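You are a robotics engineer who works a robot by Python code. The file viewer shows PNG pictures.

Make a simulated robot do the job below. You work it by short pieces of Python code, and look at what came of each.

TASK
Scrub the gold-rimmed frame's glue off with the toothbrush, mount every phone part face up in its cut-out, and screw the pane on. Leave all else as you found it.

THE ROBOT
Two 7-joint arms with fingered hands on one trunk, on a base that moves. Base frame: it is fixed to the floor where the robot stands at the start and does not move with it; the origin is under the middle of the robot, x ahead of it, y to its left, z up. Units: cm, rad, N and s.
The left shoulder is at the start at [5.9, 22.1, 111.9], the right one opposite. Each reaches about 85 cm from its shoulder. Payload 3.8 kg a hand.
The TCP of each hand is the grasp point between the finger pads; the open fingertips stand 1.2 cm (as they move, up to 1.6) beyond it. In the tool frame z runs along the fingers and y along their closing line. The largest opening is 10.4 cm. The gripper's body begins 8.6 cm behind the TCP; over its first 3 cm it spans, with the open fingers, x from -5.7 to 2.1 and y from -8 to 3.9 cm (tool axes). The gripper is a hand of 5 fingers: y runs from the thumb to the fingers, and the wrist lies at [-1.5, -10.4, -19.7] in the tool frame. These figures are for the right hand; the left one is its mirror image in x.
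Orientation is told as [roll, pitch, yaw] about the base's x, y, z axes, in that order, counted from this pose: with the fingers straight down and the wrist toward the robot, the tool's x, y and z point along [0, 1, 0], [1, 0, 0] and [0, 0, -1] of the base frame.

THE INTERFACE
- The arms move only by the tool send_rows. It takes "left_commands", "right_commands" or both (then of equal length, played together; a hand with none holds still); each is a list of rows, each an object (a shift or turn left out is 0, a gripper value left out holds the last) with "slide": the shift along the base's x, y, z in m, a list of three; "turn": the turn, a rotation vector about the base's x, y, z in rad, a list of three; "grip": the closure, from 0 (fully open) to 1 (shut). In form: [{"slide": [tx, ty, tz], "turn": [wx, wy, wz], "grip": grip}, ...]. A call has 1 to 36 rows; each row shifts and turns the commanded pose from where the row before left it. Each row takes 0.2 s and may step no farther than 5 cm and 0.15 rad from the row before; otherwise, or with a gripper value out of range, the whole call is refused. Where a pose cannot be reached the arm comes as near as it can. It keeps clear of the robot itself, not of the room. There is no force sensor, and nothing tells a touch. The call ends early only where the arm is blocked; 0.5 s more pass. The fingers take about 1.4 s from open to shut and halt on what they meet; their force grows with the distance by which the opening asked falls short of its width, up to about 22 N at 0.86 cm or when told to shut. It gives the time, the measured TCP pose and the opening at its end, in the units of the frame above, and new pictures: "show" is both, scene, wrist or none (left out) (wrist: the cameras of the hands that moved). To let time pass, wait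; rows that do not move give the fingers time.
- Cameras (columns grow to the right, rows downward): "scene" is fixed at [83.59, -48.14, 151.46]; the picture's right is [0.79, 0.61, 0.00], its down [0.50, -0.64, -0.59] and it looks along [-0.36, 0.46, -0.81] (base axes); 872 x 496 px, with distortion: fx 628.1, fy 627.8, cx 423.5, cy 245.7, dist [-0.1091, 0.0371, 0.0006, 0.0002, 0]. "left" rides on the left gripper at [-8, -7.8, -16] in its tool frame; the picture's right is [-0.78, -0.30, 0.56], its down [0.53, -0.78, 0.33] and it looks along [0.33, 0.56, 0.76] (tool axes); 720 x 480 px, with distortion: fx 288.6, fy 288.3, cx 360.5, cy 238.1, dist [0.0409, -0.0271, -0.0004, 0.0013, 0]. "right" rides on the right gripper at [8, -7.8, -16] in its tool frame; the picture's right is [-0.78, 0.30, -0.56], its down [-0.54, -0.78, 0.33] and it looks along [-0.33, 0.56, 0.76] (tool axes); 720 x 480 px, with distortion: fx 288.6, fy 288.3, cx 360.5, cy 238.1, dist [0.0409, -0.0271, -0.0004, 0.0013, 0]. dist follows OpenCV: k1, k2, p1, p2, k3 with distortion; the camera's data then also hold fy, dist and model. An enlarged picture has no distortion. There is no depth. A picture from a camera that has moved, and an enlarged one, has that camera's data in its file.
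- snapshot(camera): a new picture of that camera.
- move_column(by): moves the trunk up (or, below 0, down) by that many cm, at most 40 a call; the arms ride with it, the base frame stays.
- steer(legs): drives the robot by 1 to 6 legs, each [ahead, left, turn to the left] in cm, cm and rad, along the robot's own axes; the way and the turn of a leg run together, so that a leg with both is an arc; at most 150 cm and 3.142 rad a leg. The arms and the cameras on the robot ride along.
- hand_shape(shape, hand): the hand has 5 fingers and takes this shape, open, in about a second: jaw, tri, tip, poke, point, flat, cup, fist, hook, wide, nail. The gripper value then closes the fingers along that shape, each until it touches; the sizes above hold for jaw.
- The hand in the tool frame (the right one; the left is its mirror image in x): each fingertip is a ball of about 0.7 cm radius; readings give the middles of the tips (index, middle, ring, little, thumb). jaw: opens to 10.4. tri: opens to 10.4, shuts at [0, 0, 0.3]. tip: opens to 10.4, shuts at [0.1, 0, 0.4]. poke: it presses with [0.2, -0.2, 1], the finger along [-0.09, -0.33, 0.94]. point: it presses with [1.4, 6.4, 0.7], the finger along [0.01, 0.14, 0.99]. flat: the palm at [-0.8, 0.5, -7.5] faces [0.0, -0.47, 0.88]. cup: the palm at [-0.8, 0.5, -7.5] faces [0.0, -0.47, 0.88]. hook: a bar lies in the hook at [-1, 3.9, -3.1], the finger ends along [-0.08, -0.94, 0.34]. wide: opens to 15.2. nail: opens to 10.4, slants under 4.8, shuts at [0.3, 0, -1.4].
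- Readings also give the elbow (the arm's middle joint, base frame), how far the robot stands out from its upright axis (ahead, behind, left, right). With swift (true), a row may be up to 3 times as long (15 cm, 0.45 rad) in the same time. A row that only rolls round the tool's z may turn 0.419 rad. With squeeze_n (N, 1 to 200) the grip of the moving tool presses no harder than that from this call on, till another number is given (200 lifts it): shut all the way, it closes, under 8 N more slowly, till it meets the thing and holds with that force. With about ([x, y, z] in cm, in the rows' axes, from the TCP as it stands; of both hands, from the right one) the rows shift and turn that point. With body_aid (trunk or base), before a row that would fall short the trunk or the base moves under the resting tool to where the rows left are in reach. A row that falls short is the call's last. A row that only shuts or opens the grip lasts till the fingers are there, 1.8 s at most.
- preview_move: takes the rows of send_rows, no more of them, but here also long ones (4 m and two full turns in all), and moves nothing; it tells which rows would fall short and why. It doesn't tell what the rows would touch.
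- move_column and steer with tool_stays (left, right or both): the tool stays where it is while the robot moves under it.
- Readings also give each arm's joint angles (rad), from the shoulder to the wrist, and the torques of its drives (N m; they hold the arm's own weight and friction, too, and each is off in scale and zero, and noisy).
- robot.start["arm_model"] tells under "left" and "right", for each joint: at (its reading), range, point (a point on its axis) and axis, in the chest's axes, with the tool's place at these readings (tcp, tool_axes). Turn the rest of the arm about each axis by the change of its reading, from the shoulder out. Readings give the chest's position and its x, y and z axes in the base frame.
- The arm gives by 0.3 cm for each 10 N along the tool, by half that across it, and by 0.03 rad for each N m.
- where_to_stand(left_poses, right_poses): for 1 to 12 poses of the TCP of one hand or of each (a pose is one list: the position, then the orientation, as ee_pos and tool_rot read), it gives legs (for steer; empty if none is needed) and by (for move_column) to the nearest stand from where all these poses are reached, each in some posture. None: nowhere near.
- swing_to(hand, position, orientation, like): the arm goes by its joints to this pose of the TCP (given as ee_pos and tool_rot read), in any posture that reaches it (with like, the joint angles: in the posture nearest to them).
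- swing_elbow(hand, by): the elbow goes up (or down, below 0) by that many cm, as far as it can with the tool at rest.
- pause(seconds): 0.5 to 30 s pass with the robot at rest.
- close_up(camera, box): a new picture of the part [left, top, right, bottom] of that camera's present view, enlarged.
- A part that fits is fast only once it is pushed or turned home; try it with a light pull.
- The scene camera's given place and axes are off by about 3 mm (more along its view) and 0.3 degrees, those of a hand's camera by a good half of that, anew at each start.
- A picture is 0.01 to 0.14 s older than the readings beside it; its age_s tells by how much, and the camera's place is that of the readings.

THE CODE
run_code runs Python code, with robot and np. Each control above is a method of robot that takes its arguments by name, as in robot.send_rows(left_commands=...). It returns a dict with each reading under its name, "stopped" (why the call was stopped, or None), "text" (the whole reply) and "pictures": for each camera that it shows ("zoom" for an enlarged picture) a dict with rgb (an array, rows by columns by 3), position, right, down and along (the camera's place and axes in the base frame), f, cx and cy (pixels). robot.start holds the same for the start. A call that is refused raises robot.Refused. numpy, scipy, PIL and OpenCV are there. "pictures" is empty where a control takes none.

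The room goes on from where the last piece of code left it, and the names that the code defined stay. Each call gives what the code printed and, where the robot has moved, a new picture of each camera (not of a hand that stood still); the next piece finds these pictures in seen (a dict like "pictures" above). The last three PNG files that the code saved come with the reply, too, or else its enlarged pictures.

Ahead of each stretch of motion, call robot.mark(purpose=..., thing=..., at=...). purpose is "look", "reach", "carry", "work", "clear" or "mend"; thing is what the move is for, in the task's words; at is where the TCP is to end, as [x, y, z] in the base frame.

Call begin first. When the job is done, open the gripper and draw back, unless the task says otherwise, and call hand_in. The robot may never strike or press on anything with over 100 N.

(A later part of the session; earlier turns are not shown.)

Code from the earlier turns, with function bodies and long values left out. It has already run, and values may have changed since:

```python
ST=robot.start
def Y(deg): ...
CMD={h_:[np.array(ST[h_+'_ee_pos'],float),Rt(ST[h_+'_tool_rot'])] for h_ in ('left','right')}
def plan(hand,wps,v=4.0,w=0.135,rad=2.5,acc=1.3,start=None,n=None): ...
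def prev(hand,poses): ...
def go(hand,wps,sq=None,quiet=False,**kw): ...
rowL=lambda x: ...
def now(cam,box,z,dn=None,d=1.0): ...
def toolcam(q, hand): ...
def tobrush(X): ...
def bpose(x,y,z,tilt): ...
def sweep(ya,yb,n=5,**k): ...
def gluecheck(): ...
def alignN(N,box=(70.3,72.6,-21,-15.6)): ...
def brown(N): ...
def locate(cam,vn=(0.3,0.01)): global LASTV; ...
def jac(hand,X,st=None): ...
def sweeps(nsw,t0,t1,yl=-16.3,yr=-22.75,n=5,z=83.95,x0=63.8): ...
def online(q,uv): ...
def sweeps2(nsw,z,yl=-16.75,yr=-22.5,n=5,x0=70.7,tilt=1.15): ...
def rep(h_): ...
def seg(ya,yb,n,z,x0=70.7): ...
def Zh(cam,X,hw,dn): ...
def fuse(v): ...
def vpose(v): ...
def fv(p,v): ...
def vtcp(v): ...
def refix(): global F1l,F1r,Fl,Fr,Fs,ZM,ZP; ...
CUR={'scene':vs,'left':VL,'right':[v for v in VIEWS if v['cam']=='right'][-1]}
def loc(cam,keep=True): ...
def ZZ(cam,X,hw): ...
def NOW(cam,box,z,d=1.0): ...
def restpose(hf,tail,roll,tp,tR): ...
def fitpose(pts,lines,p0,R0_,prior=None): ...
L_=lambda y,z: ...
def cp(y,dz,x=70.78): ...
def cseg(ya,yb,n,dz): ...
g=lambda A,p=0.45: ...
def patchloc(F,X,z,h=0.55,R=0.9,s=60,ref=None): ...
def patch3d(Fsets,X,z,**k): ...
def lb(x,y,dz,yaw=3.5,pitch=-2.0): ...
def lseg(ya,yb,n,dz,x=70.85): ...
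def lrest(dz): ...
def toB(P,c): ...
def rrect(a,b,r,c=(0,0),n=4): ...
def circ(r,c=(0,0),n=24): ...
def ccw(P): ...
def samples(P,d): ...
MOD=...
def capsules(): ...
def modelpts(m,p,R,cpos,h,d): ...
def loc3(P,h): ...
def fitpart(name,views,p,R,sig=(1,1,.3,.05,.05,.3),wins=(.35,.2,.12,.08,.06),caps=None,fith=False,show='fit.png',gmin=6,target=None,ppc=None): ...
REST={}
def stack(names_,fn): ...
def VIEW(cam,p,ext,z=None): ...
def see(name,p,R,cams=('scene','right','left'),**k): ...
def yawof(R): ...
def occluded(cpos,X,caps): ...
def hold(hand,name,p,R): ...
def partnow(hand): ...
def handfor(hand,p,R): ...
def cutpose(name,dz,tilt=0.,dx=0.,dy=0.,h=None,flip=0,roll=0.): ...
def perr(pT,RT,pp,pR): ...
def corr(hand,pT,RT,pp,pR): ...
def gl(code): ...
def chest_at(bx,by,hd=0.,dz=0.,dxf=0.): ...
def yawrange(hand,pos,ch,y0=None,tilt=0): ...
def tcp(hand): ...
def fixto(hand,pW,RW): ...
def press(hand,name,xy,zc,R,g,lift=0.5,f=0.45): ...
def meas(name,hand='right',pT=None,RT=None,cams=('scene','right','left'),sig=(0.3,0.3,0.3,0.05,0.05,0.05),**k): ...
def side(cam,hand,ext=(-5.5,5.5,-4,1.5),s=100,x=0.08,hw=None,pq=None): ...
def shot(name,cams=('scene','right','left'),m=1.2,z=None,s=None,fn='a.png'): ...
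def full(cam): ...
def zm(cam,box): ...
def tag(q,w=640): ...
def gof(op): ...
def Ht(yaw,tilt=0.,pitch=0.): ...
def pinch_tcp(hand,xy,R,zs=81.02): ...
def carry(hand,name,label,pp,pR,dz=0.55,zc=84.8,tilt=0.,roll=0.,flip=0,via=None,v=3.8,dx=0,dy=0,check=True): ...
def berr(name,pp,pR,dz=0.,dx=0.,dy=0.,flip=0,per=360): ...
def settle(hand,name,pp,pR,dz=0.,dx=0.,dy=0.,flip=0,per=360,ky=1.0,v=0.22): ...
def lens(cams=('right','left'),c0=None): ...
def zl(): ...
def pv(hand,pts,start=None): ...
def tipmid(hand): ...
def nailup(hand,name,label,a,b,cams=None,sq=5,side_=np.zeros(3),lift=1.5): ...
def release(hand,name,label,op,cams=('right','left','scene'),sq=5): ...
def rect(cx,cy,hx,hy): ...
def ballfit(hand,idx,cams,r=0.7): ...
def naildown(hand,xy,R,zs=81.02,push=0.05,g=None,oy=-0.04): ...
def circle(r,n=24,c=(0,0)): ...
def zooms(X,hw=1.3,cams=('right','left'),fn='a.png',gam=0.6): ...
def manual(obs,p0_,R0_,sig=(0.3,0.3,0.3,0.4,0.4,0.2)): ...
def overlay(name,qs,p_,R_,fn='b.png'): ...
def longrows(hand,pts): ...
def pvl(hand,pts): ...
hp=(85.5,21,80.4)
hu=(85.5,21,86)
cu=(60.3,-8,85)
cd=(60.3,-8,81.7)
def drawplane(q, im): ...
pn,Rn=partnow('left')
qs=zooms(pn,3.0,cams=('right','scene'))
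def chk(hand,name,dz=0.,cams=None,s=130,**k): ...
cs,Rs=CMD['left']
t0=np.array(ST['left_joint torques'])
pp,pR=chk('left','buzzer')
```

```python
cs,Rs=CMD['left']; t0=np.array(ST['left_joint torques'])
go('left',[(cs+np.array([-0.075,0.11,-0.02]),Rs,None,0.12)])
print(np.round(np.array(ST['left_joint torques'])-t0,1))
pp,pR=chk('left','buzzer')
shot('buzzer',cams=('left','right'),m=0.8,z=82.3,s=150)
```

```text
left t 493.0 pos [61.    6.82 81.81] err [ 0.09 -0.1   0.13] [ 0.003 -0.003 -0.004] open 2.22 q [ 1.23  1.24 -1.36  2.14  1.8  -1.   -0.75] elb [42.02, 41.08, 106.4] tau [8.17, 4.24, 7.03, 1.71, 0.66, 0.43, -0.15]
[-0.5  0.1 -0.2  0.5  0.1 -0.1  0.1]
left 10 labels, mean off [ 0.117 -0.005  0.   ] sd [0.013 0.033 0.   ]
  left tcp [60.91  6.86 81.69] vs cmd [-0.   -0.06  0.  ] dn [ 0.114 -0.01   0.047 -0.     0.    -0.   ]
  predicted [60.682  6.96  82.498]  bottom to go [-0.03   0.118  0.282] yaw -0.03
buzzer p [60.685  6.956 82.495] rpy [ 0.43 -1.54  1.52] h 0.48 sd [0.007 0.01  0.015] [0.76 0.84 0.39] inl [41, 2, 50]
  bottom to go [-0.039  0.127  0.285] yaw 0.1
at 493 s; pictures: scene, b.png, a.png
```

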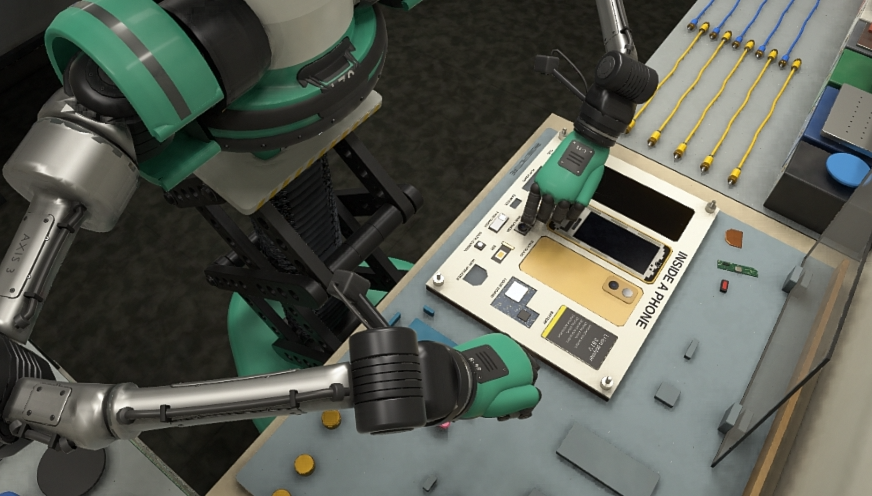

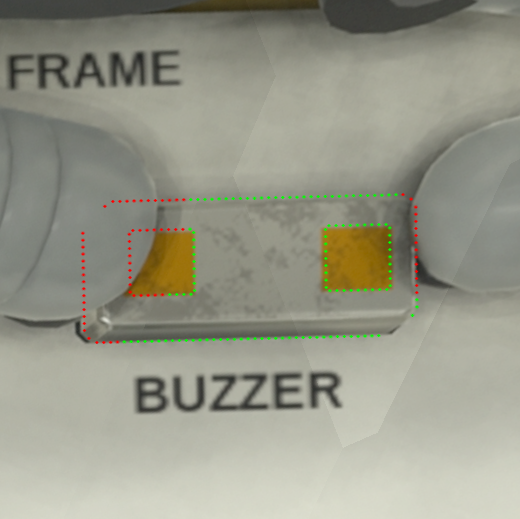

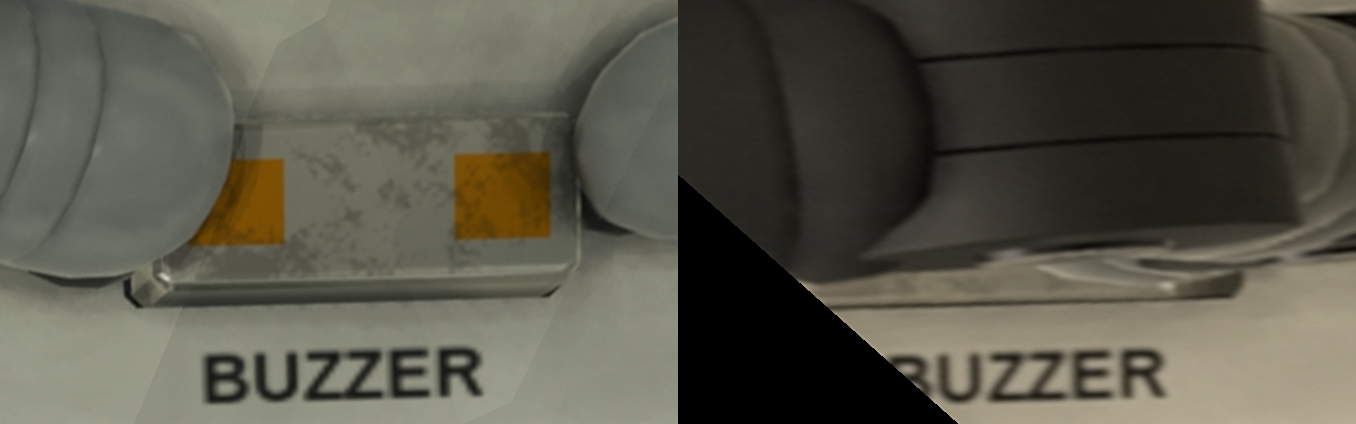

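```python
release('left','buzzer','buzzer',2.85,cams=('left',))
pT,RT=cutpose('buzzer',-0.3)
a,b=see('buzzer',pT,RT,cams=('left',),sig=(0.05,0.05,0.1,0.05,0.05,0.02),wins=(0.1,0.08,0.05),show='b.png')
```

```text
left t 494.1 pos [60.94  6.86 81.83] err [ 0.03 -0.06  0.15] [ 0.001 -0.003 -0.004] open 2.83 q [ 1.23  1.24 -1.36  2.14  1.81 -1.   -0.75] elb [42.0, 41.03, 106.45] tau [7.89, 3.89, 6.95, 1.25, 0.59, 0.59, -0.2]
tips [[-0.3, 2.13, -1.38], [0.96, -0.34, -5.73], [2.47, -0.49, -6.39], [3.79, -0.64, -6.88], [-0.18, -2.33, -1.36]]
left 10 labels, mean off [ 0.177 -0.054  0.   ] sd [0.017 0.059 0.   ]
  left tcp [60.91  6.89 81.76] vs cmd [-0.01 -0.03  0.08] dn [ 0.115 -0.013  0.063 -0.     0.    -0.   ]
buzzer p [60.686  6.988 82.404] rpy [ 1.4  -5.77  1.45] h 0.48 sd [0.021 0.025 0.056] [0.9  1.05 0.34] inl [49, 5, 70]
at 494 s; pictures: scene, left, a.png, b.png
```

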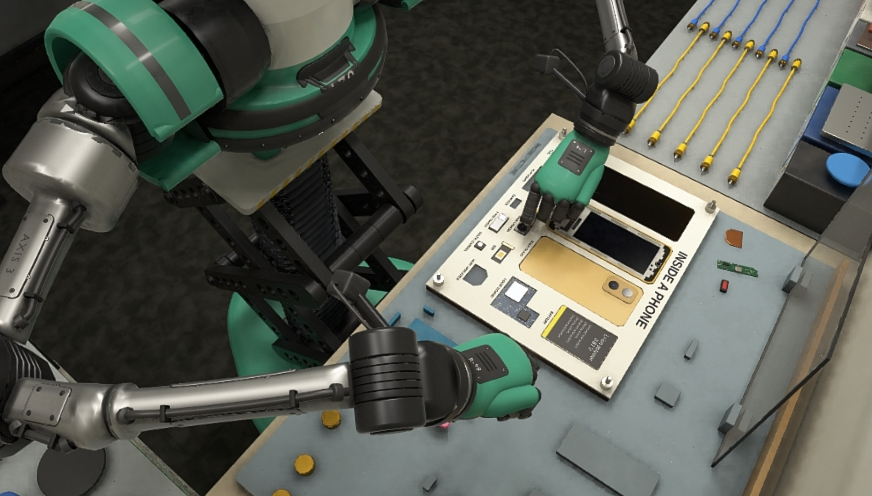

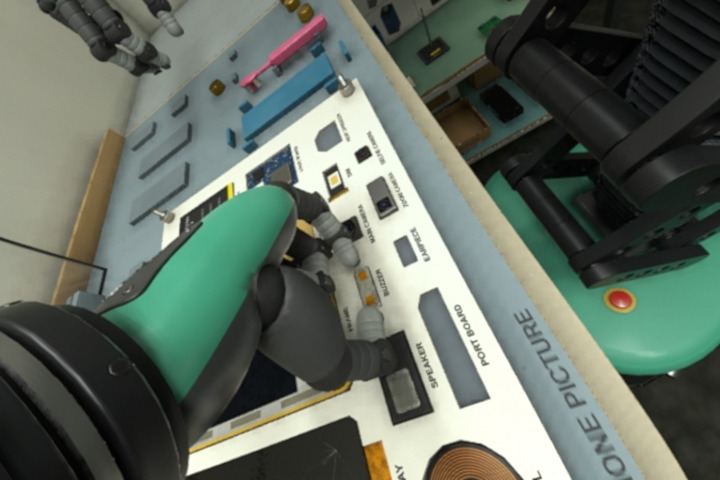

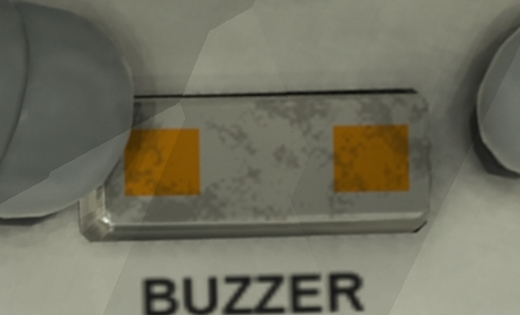

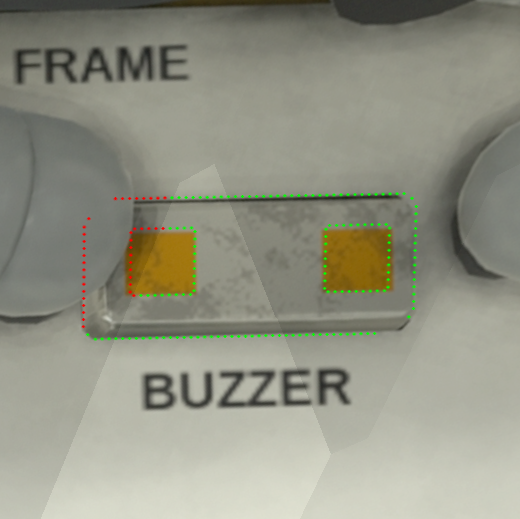

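```python
def reach_nail(hand,name,label,xy,R,op,zc=85.0,hover=2.0,via=None,back=np.zeros(3)):
    tl=pinch_tcp(hand,xy,R)+np.array([0,0,hover])+back
    cs,Rs=CMD[hand]; d=tl-cs; d[2]=0; u=d/np.linalg.norm(d)
    wps=[(cs+[0,0,1.2],Rs,None,1.0),(np.array([*(cs+u*2)[:2],zc]),Rs,None,2.5)]+(via or [])+[(np.array([*(tl-u*1.5)[:2],zc]),R,gof(op),4),(tl,R,gof(op),1.5)]
    t=prev(hand,plan(hand,wps,rad=1.5)); print(t)
    if 'every row' not in t: return False
    robot.mark(purpose='reach',thing=label,at=[float(xy[0]),float(xy[1]),80.4])
    go(hand,wps,rad=1.5); print(ST[hand+'_fingertips']); loc(hand); return True
ep,eR=REST['earpiece']; RE=Y(np.degrees(yawof(eR))-90)
reach_nail('left','earpiece','earpiece',ep[:2],RE,2.35,back=np.array([-0.4,0,0]))
MOD['earpiece']['inner']=[(np.array([[0.27,0.6],[0.2,0.67],[-0.2,0.67],[-0.27,0.6],[-0.27,-0.6],[-0.2,-0.67],[0.2,-0.67],[0.27,-0.6]]),0.0)]
ep,eR=see('earpiece',ep,eR,sig=(0.15,0.15,0.06,0.001,0.001,0.06),wins=(0.12,0.1,0.06,0.05),show='b.png')
pT,RT=cutpose('buzzer',-0.3)
a,b=see('buzzer',pT,RT,cams=('scene','right'),sig=(0.05,0.05,0.1,0.05,0.05,0.02),wins=(0.1,0.08,0.05),show='a.png')
```

```text
every row is in reach
left t 497.0 pos [87.38 12.09 82.5 ] err [0.05 0.07 0.08] [ 0.001 -0.001 -0.003] open 2.38 q [ 1.4   0.67 -1.25  1.04  1.86 -1.19 -1.12] elb [54.34, 30.76, 104.87] tau [16.55, 2.34, 7.54, 1.18, 0.68, 0.45, -0.2]
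[[-0.35, 1.87, -1.29], [0.97, -0.33, -4.69], [2.49, -0.68, -5.63], [3.78, -0.81, -6.21], [-0.33, -1.99, -1.51]]
left 4 labels, mean off [0.065 0.079 0.   ] sd [0.003 0.003 0.   ]
  left tcp [87.38 12.2  82.46] vs cmd [0.06 0.17 0.04] dn [ 0.037  0.005  0.002 -0.     0.    -0.   ]
earpiece p [87.586 12.028 81.438] rpy [ 0.03 -0.03 14.01] h 0.45 sd [0.005 0.006 0.005] [0.06 0.06 0.43] inl [5, 66, 11, 67]
buzzer p [60.602  7.073 82.446] rpy [ 0.1  -2.15  1.01] h 0.48 sd [0.003 0.011 0.009] [0.24 0.55 0.14] inl [154, 130]
at 497 s; pictures: scene, left, b.png, a.png
```

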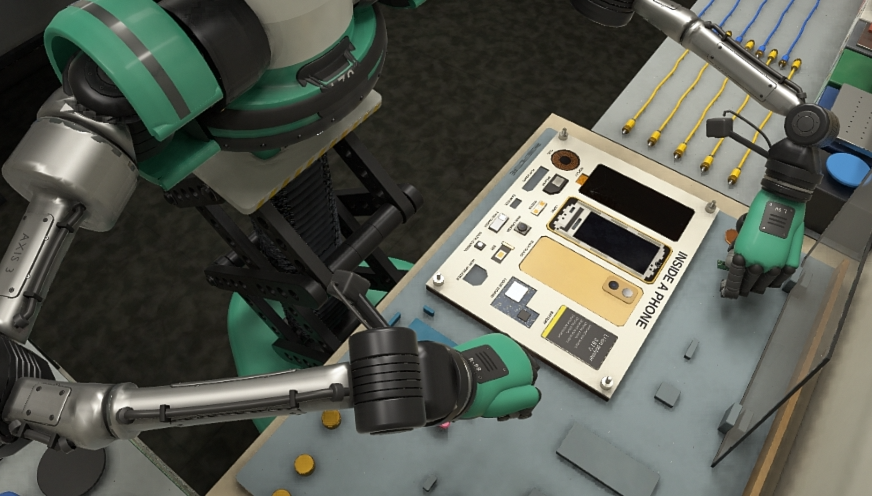

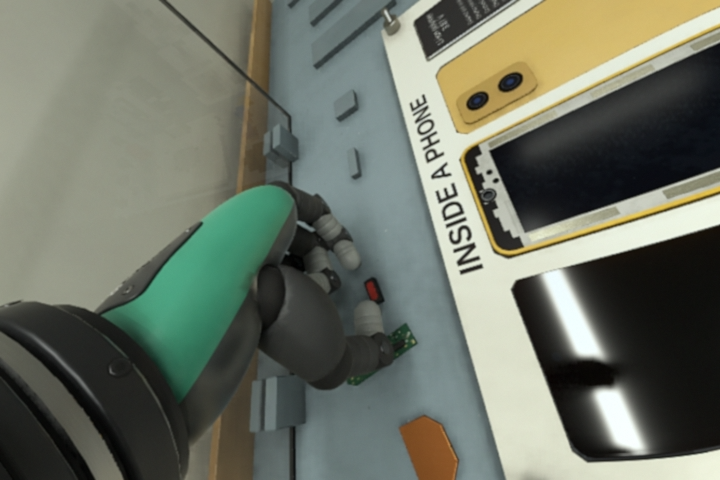

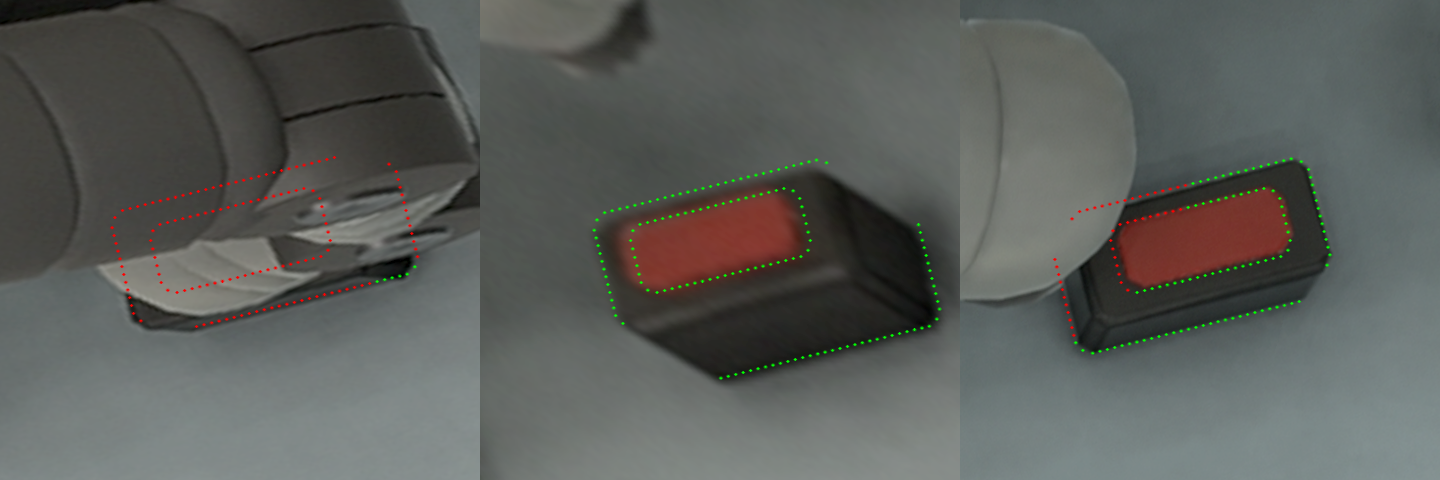

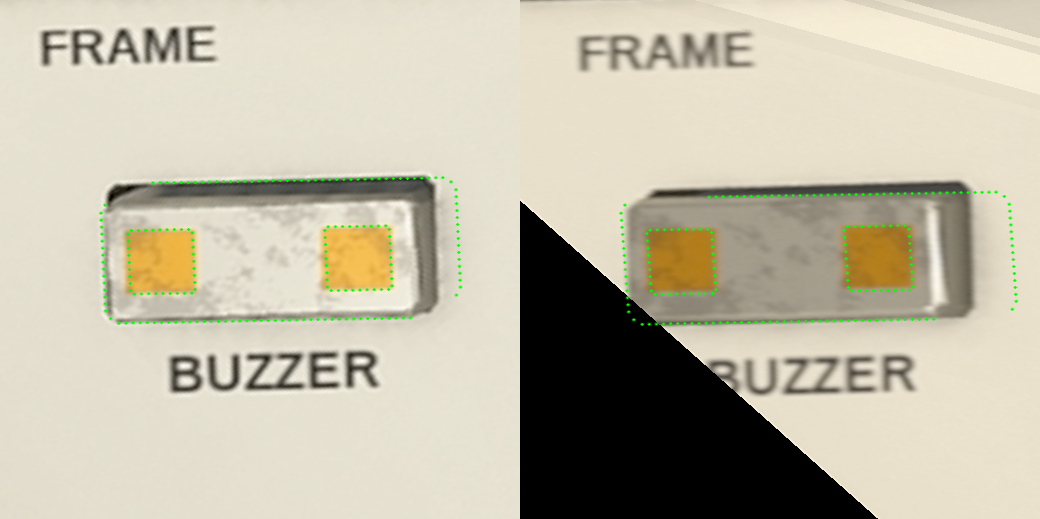

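```python
MOD['buzzer']['H']=MOD['buzzer']['h']=0.45
def lefttake(name,ep,eR,xy,R,op,ztcp,oy=0.0):
    m_=tipmid('left'); off=np.array([m_[0],m_[1]+oy,-0.55])
    tg=np.array([xy[0],xy[1],0])-R@off; tg[2]=ztcp
    c_,R_=fixto('left',tg,R); cs=CMD['left'][0]; h_=cs[2]-c_[2]
    t0=np.array(ST['left_joint torques']); g=gof(op)
    go('left',[(c_+[0,0,0.6*h_],R_,g,0.7),(c_+[0,0,0.35],R_,g,0.5),(c_,R_,g,0.3)],rad=0.3)
    print(np.round(np.array(ST['left_joint torques'])-t0,1),ST['left_fingertips'])
    loc('left'); pt,Qt=vtcp(CUR['left'])
    a,b=see(name,ep,eR,cams=('left',),sig=(0.2,0.2,0.001,0.001,0.001,0.05),wins=(0.15,0.1,0.06),show='b.png')
    print('part in tool',(Qt.T@(a-pt)).round(2))
    zooms(np.array([xy[0],xy[1],81.2]),2.2,cams=('left','right'))
    return a,b
RE=Ht(np.degrees(yawof(eR))-90,0,2)
a,b=lefttake('earpiece',ep,eR,ep[:2],RE,2.35,80.52)
```

```text
left t 498.3 pos [87.82 11.81 80.36] err [-0.06 -0.05 -0.12] [0.002 0.    0.   ] open 2.38 q [ 1.36  0.64 -1.23  0.97  1.88 -1.17 -1.19] elb [54.46, 29.81, 103.37] tau [16.58, 2.45, 7.09, 1.28, 0.71, 0.33, -0.21]
[ 0.   0.1 -0.5  0.1  0.  -0.1 -0. ] [[-0.35, 1.87, -1.29], [0.97, -0.33, -4.69], [2.49, -0.68, -5.63], [3.78, -0.81, -6.21], [-0.33, -1.99, -1.51]]
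left 4 labels, mean off [-0.003 -0.039  0.   ] sd [0.001 0.032 0.   ]
  left tcp [87.92 11.9  80.41] vs cmd [ 0.04  0.04 -0.07] dn [-0.031  0.04   0.039 -0.    -0.     0.   ]
earpiece p [87.572 12.021 81.438] rpy [ 0.03 -0.03 14.15] h 0.45 sd [0.004 0.008 0.001] [0.06 0.06 0.53] inl [16, 79]
part in tool [-0.31 -0.17 -1.04]
at 498 s; pictures: scene, left, b.png, a.png
```

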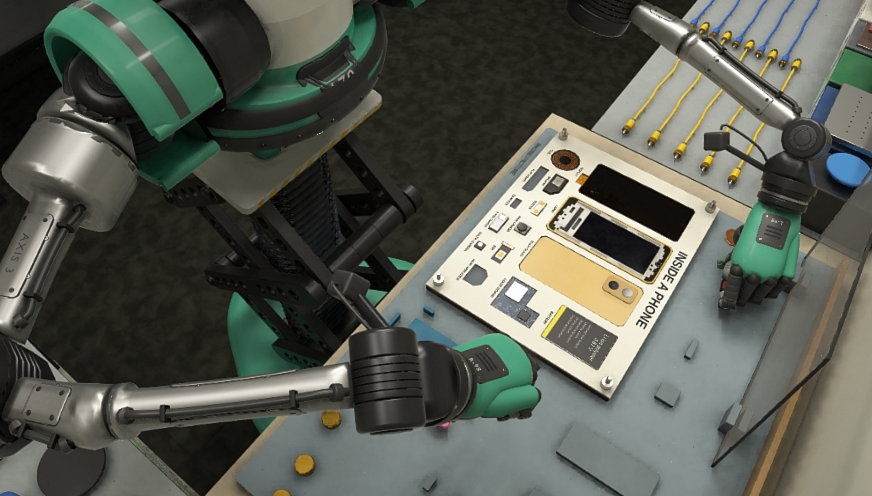

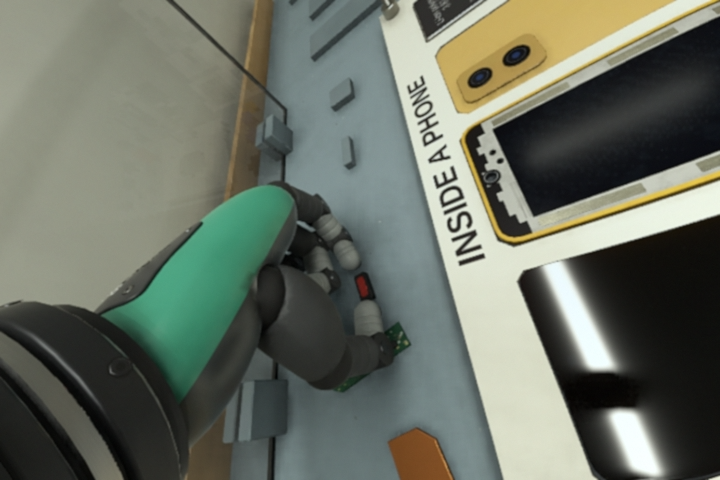

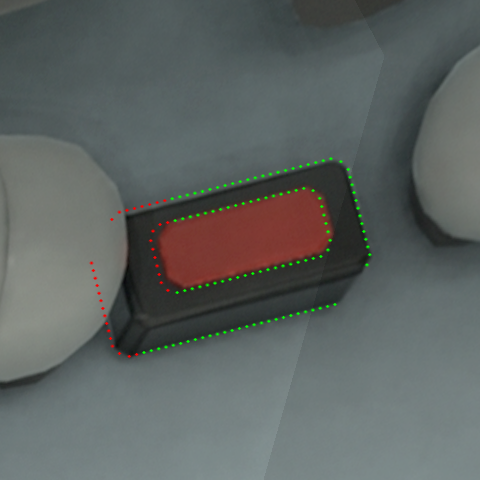

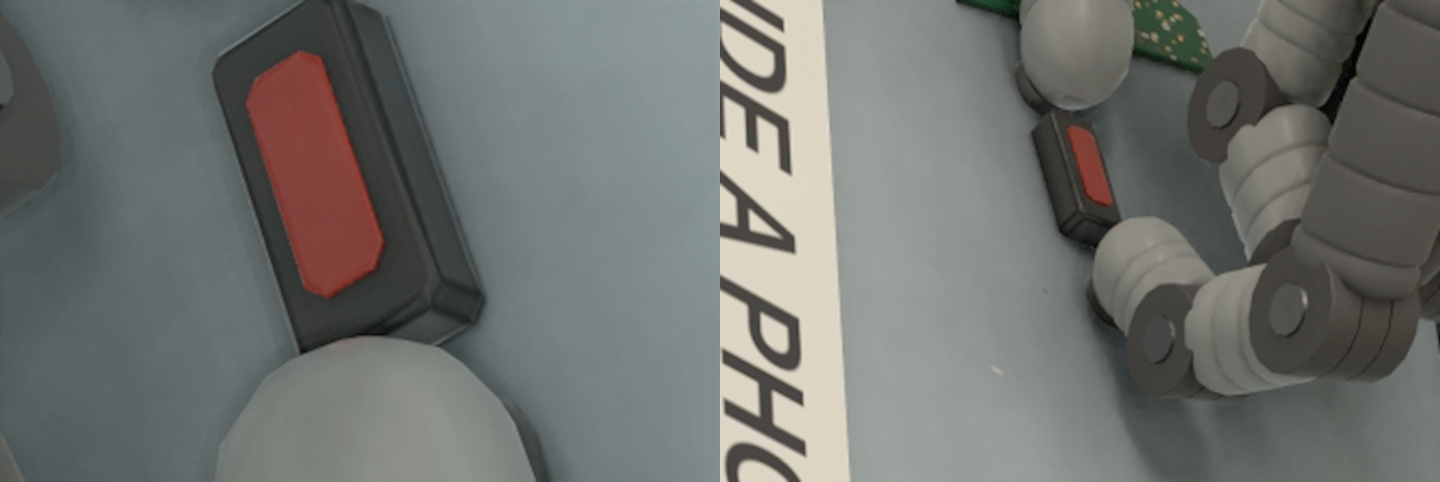

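```python
MOD['earpiece']['inner']=[(np.array([[0.26,0.55],[0.17,0.65],[-0.17,0.65],[-0.26,0.55],[-0.26,-0.55],[-0.17,-0.65],[0.17,-0.65],[0.26,-0.55]]),0.03)]
pp,pR=nailup('left','earpiece','earpiece',a,b,cams=('left','right'),side_=np.array([-0.2,0.0,0]))
```

```text
left t 499.6 pos [87.82 11.84 80.41] err [-0.06 -0.02 -0.07] [ 0.002 -0.002  0.002] open 1.34 q [ 1.36  0.64 -1.23  0.97  1.88 -1.17 -1.19] elb [54.46, 29.81, 103.37] tau [16.2, 2.28, 6.44, 1.53, 0.69, 0.24, -0.13]
tips [[-0.28, 1.36, -1.32], [0.86, -0.3, -5.22], [2.52, -0.64, -6.05], [3.66, -0.71, -6.55], [-0.29, -1.54, -1.54]]
left 4 labels, mean off [-0.003 -0.03   0.   ] sd [0.001 0.032 0.   ]
  left tcp [87.92 11.93 80.47] vs cmd [ 0.04  0.07 -0.01] dn [-0.032  0.038  0.031 -0.    -0.     0.   ]
earpiece p [87.528 11.984 81.438] rpy [ 0.03 -0.02 14.09] h 0.45 sd [0.007 0.023 0.001] [0.06 0.06 0.71] inl [5, 55]
left t 500.6 pos [87.75 11.91 81.86] err [ 0.07  0.05 -0.12] [ 0.002 -0.002  0.002] open 1.36 q [ 1.37  0.66 -1.22  1.01  1.88 -1.18 -1.15] elb [54.51, 29.94, 104.05] tau [17.38, 2.46, 7.41, 1.38, 0.82, 0.26, -0.2]
[[-0.28, 1.36, -1.32], [0.86, -0.3, -5.69], [2.49, -0.62, -6.4], [3.75, -0.64, -6.93], [-0.29, -1.54, -1.54]]
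left 4 labels, mean off [0.104 0.035 0.   ] sd [0.007 0.005 0.   ]
  left tcp [87.68 11.92 81.87] vs cmd [ 0.    0.07 -0.1 ] dn [ 0.057 -0.034 -0.037  0.     0.     0.   ]
earpiece p [87.305 11.966 82.814] rpy [-0.97 -1.44 13.54] h 0.45 sd [0.011 0.024 0.009] [1.11 0.93 1.07] inl [3, 51, 57]
 in hand:  to go [-0.013  0.012  0.034] [0.66 1.67 0.61]
at 501 s; pictures: scene, left, a.png, fit.png
```

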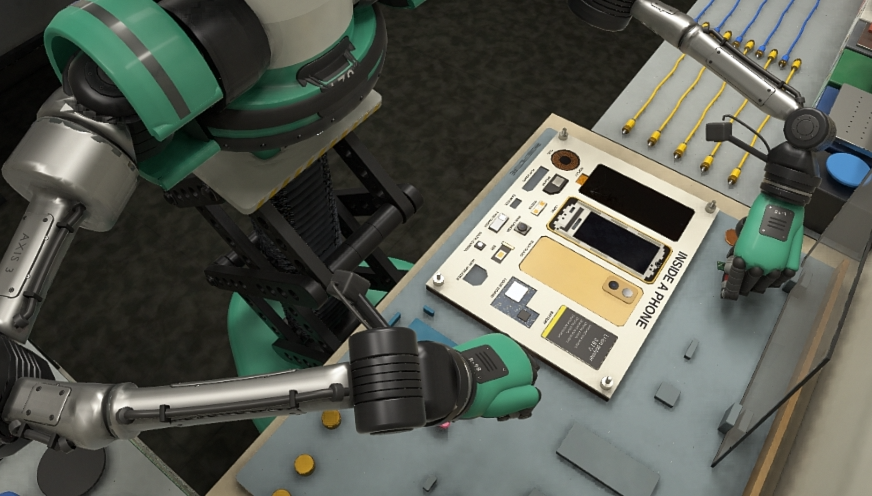

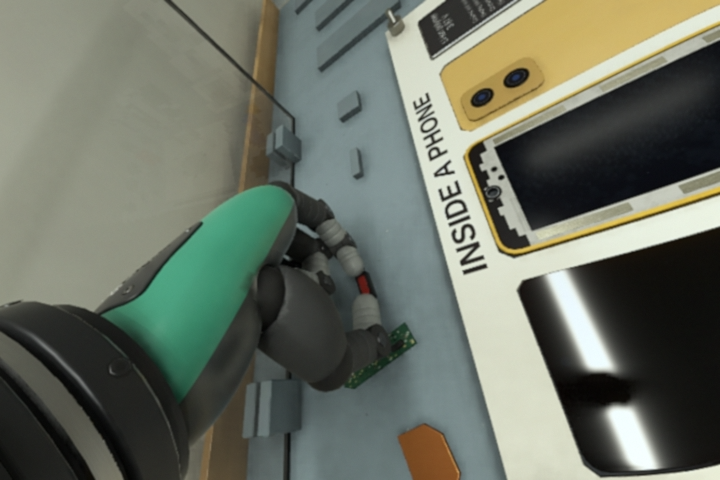

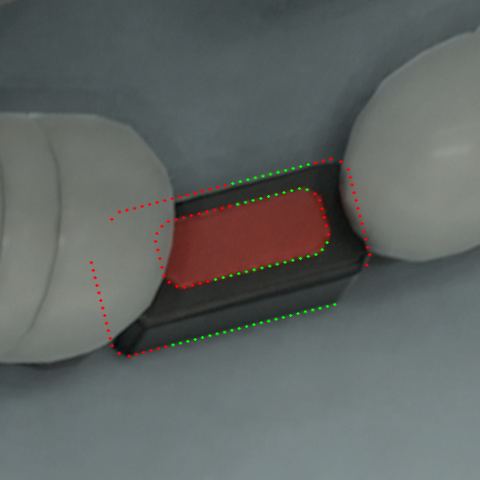

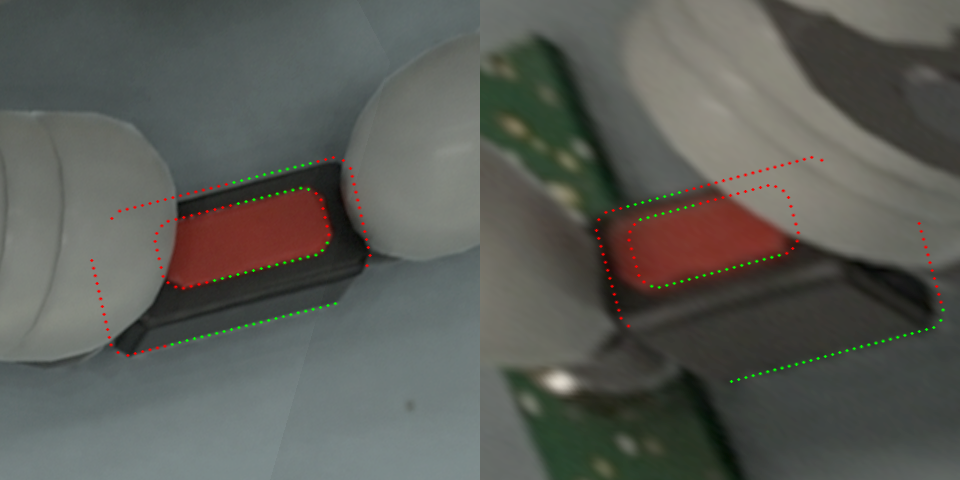

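```python
r_=carry('left','earpiece','earpiece',pp,pR,dz=0.45,zc=84.8)
pT,RT=r_
print(ST['left_fingertips'])
pp,pR=chk('left','earpiece')
shot('earpiece',cams=('left','right','scene'),m=0.8,z=82.3,s=140)
```

```text
every row is in reach
left t 503.8 pos [57.69  5.63 82.24] err [-0.14  0.01 -0.11] [-0.002  0.002 -0.001] open 1.35 q [ 1.17  1.33 -1.34  2.33  1.7  -0.89 -0.71] elb [39.53, 42.02, 107.35] tau [6.8, 4.9, 6.99, 1.55, 0.61, 0.56, -0.21]
[[-0.28, 1.36, -1.32], [0.86, -0.3, -5.69], [2.49, -0.62, -6.4], [3.75, -0.64, -6.93], [-0.29, -1.54, -1.54]]
left 6 labels, mean off [0.14  0.038 0.   ] sd [0.014 0.035 0.   ]
  left tcp [57.68  5.68 82.32] vs cmd [-0.15  0.05 -0.03] dn [ 0.043 -0.037  0.001  0.    -0.    -0.   ]
  predicted [57.35   5.784 83.271]  bottom to go [ 0.145  0.01  -0.521] yaw 0.16
earpiece p [57.332  5.788 83.27 ] rpy [-0.28  1.4   1.98] h 0.45 sd [0.008 0.024 0.015] [1.09 0.9  0.81] inl [26, 35]
  bottom to go [ 0.172  0.007 -0.52 ] yaw -0.36
at 504 s; pictures: scene, left, b.png, a.png
```

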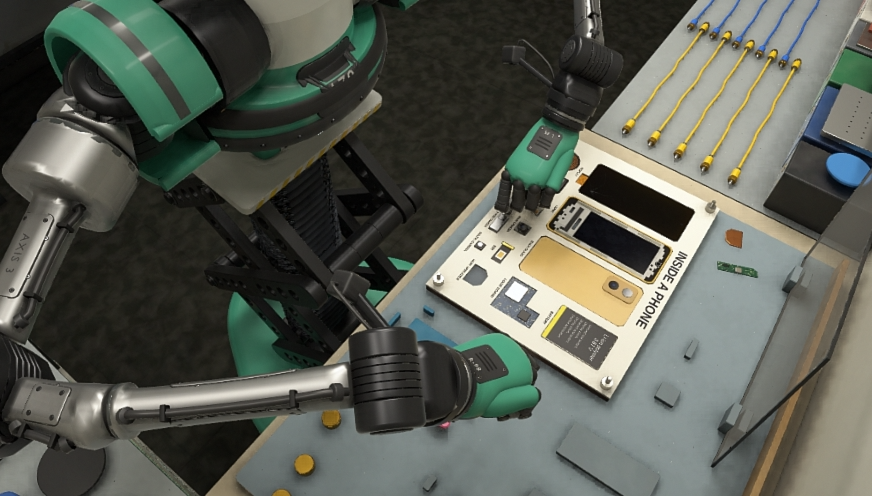

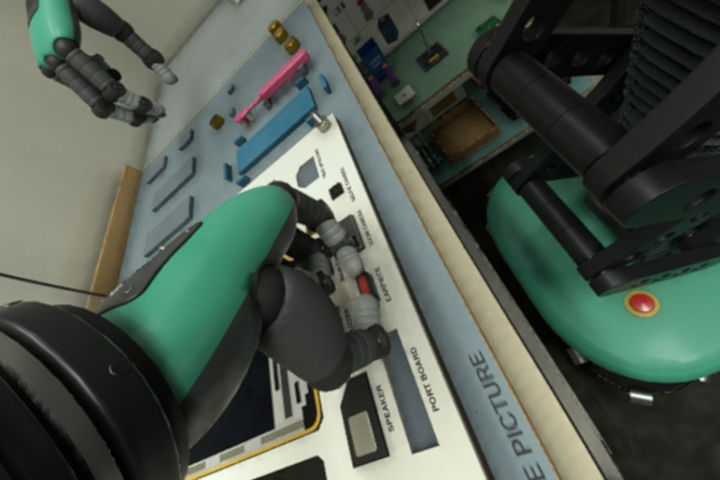

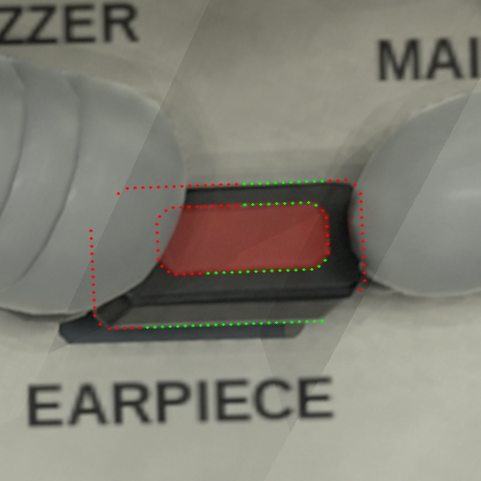

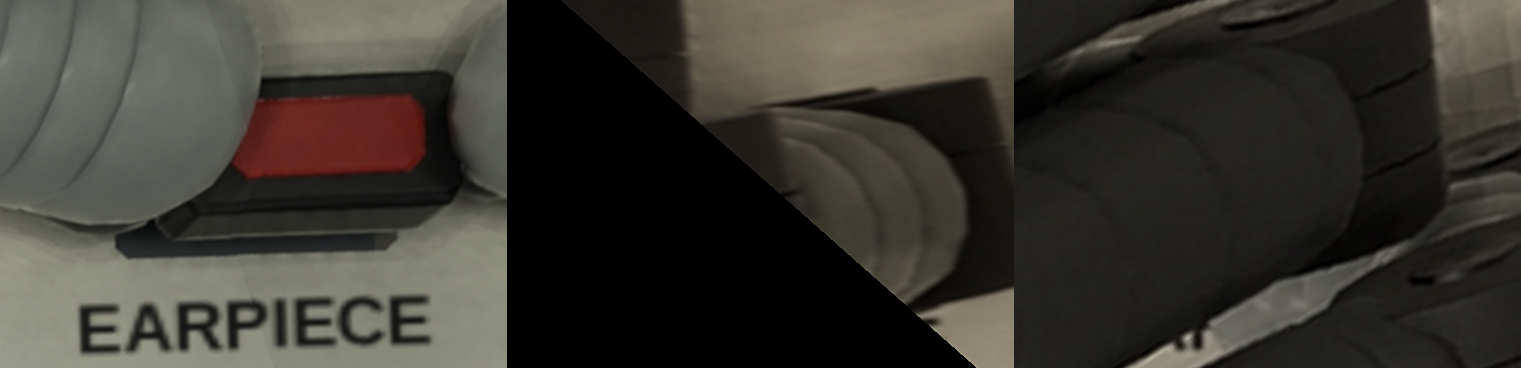

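```python
hold('left','earpiece',pp,pR)
t0=np.array(ST['left_joint torques'])
settle('left','earpiece',pp,pR,dz=0.0,dx=-0.03,dy=0.0,ky=0.5)
print(np.round(np.array(ST['left_joint torques'])-t0,1))
pp,pR=chk('left','earpiece')
shot('earpiece',cams=('left',),m=0.8,z=82.3,s=200)
```

```text
bottom to go [ 0.142  0.006 -0.52 ] yaw -0.36
left t 504.6 pos [57.93  5.63 81.71] err [-0.04  0.   -0.12] [-0.002  0.003  0.002] open 1.35 q [ 1.16  1.32 -1.34  2.31  1.69 -0.89 -0.71] elb [39.52, 42.04, 106.98] tau [7.53, 5.13, 6.85, 2.0, 0.43, 0.63, -0.12]
[ 0.7  0.2 -0.1  0.4 -0.2  0.1  0.1]
left 5 labels, mean off [ 0.137 -0.103  0.   ] sd [0.009 0.049 0.   ]
  left tcp [57.89  5.61 81.78] vs cmd [-0.08 -0.02 -0.05] dn [ 0.059 -0.019 -0.016  0.     0.    -0.   ]
  predicted [57.543  5.717 82.735]  bottom to go [-0.039  0.078  0.015] yaw -0.36
earpiece p [57.543  5.716 82.734] rpy [-0.3   1.87  1.88] h 0.45 sd [0.009 0.024 0.015] [1.1  0.9  0.85] inl [10, 45]
  bottom to go [-0.035  0.08   0.016] yaw -0.26
at 505 s; pictures: scene, left, b.png, a.png
```

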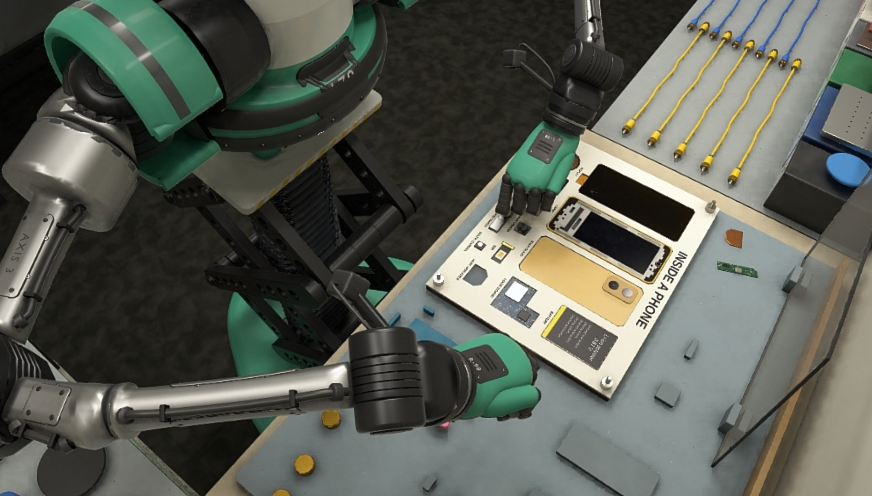

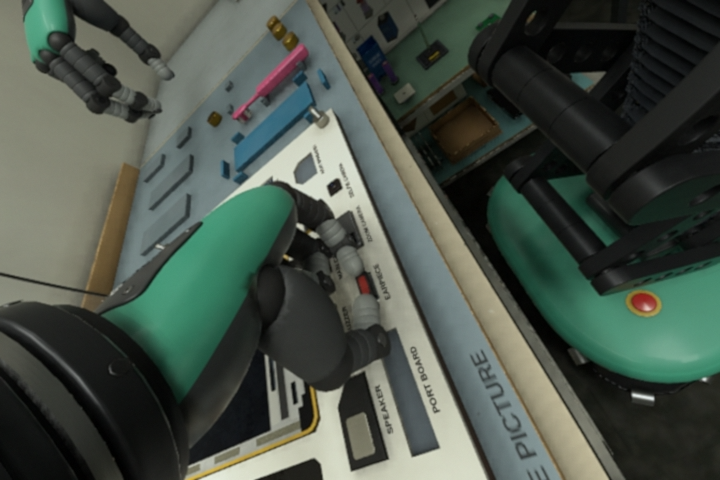

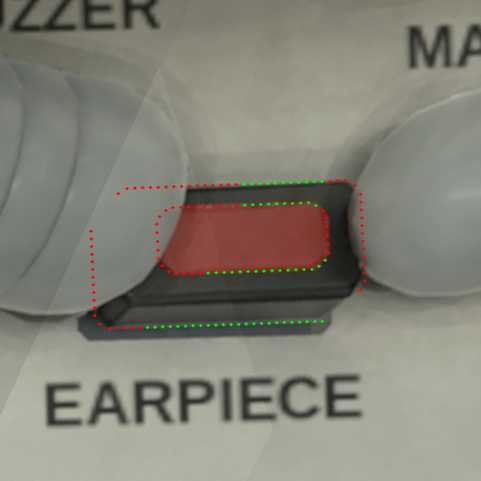

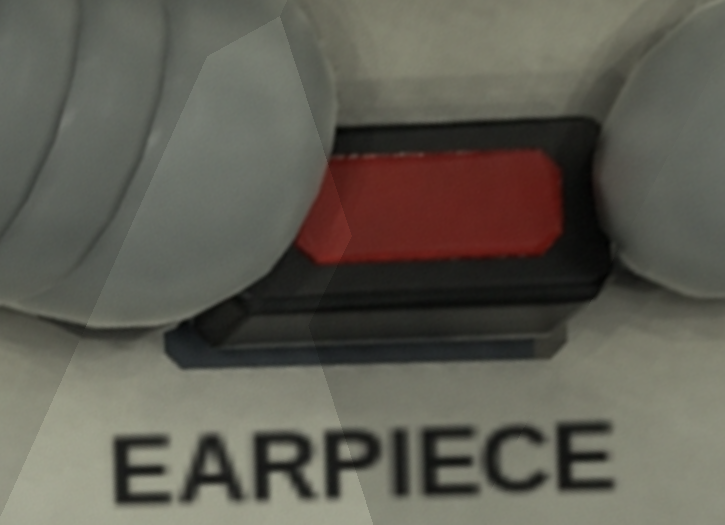

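```python
cs,Rs=CMD['left']; t0=np.array(ST['left_joint torques'])
go('left',[(cs+np.array([-0.025,0.06,-0.07]),Rs,None,0.12)])
print(np.round(np.array(ST['left_joint torques'])-t0,1))
pp,pR=chk('left','earpiece')
shot('earpiece',cams=('left',),m=0.8,z=82.3,s=200)
```

```text
left t 505.0 pos [57.87  5.61 81.61] err [-0.07 -0.08 -0.15] [-0.002  0.002  0.002] open 1.35 q [ 1.16  1.32 -1.34  2.31  1.69 -0.89 -0.72] elb [39.54, 41.95, 106.71] tau [6.81, 4.95, 6.78, 1.96, 0.58, 0.62, -0.2]
[-0.7 -0.2 -0.1 -0.   0.1 -0.  -0.1]
left 6 labels, mean off [0.172 0.016 0.   ] sd [0.01  0.058 0.   ]
  left tcp [57.84  5.67 81.77] vs cmd [-0.11 -0.02  0.01] dn [ 0.041 -0.05  -0.027  0.     0.     0.   ]
  predicted [57.487  5.785 82.724]  bottom to go [0.017 0.011 0.026] yaw -0.36
earpiece p [57.48   5.789 82.725] rpy [-0.52  2.51  2.72] h 0.45 sd [0.01  0.025 0.015] [1.1  0.93 0.98] inl [21, 24]
  bottom to go [0.033 0.009 0.024] yaw -1.1
at 505 s; pictures: scene, b.png, a.png
```

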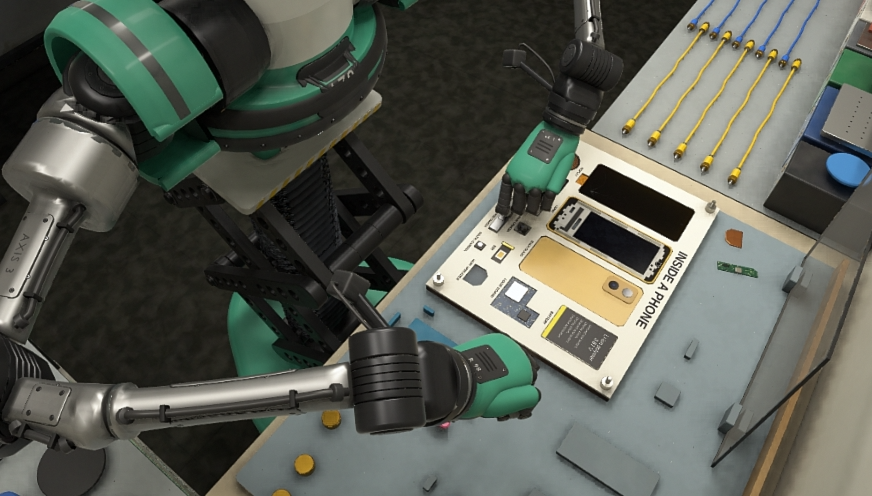

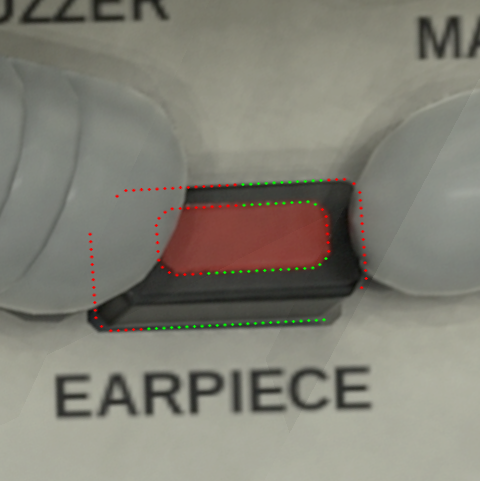

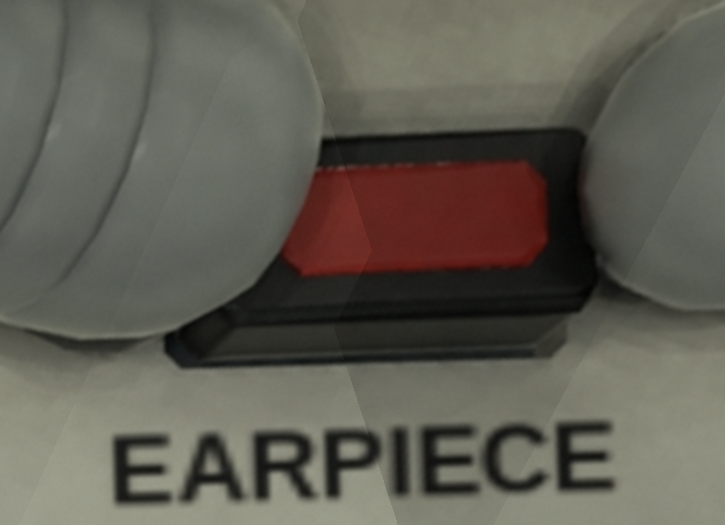

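```python
release('left','earpiece','earpiece',1.95,cams=('left',))
pT,RT=cutpose('earpiece',-0.3)
a,b=see('earpiece',pT,RT,cams=('left',),sig=(0.05,0.05,0.1,0.05,0.05,0.02),wins=(0.1,0.08,0.05),show='b.png')
```

```text
left t 506.3 pos [57.87  5.61 81.6 ] err [-0.07 -0.08 -0.16] [0.    0.002 0.002] open 1.85 q [ 1.16  1.32 -1.34  2.31  1.69 -0.89 -0.72] elb [39.54, 41.95, 106.71] tau [7.3, 4.11, 6.8, 1.73, 0.52, 0.6, -0.14]
tips [[-0.28, 1.72, -1.35], [0.88, -0.29, -5.07], [2.49, -0.64, -5.96], [3.62, -0.79, -6.65], [-0.38, -1.77, -1.48]]
left 5 labels, mean off [0.165 0.023 0.   ] sd [0.011 0.062 0.   ]
  left tcp [57.84  5.68 81.77] vs cmd [-0.11 -0.01  0.01] dn [ 0.038 -0.049 -0.034  0.     0.    -0.   ]
earpiece p [57.515  5.785 82.408] rpy [0.1  1.24 2.51] h 0.45 sd [0.028 0.032 0.057] [1.77 1.39 0.85] inl [30, 35]
at 506 s; pictures: scene, left, a.png, b.png
```

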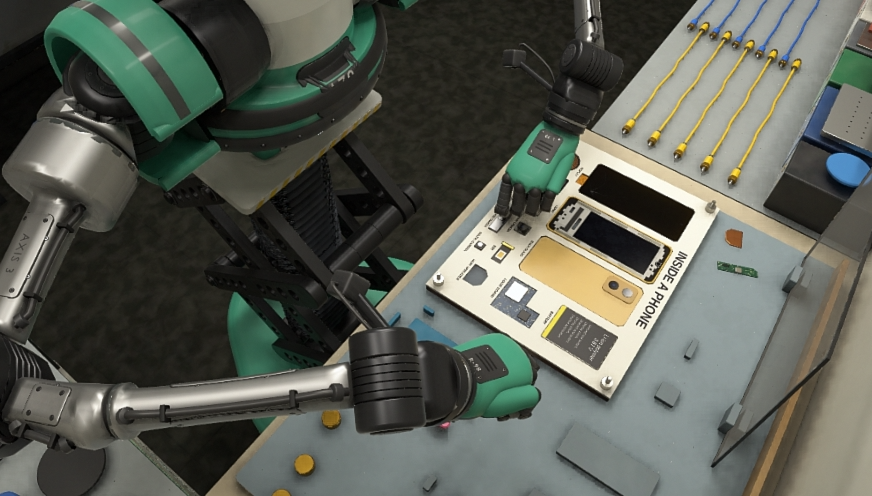

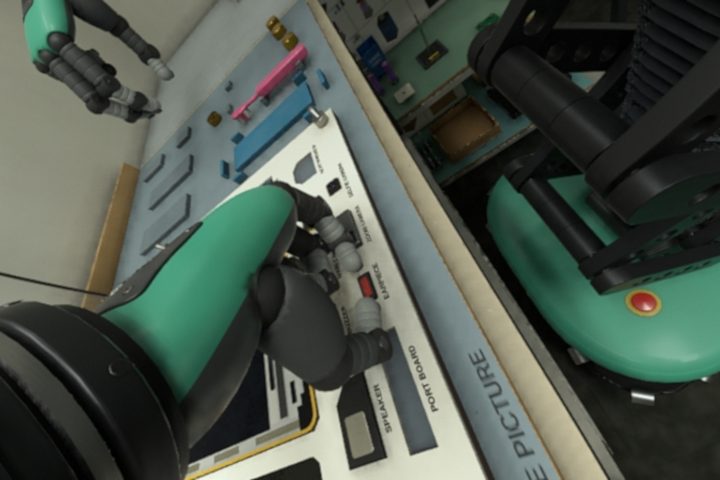

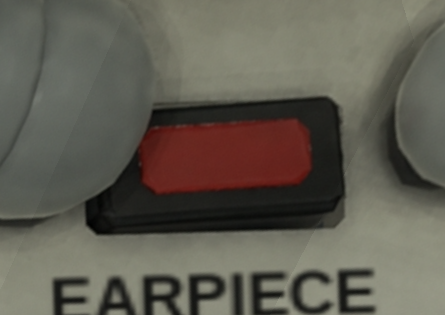

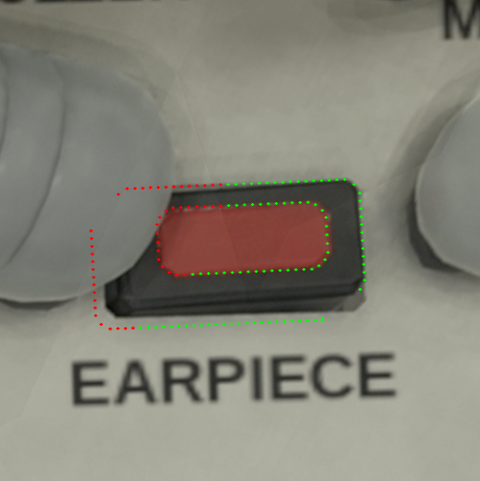

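```python
up0=((57.9,5.7,86),CMD['left'][1])
pu=(87.2,15.9,85);pd=(87.2,15.9,80.4)
base=[up0,(pu,Y(-68)),(pd,Y(-68)),(pu,Y(-68)),((70,14,86),Y(-125)),((57.3,12.6,85),Y(-178.4)),((57.3,12.6,81.7),Y(-178.4))]
print('port',pvl('left',base))
base+=[((57.3,12.6,85),Y(-178.4)),((72,17,87),Y(-120))]
print('neg',pvl('left',base+[(hu,Y(-71.5)),(hp,Y(-71.5)),(hu,Y(-71.5)),((70,5,88),Y(-170)),(cu,Y(-268.4)),(cd,Y(-268.4))]))
print('pos',pvl('left',base+[(hu,Y(-71.5)),(hp,Y(-71.5)),(hu,Y(-71.5)),((78,10,88),Y(20)),((70,-2,88),Y(91.6)),(cu,Y(91.6)),(cd,Y(91.6))]))
print('a',pvl('left',base+[((80,23,90),Y(0)),(hu,Y(108.5)),(hp,Y(108.5)),(hu,Y(108.5)),((78,10,88),Y(0)),(cu,Y(-88.4)),(cd,Y(-88.4))]))
```

```text
port every row is in reach
neg every row is in reach
pos every row is in reach
a every row is in reach
at 506 s; pictures: scene
```

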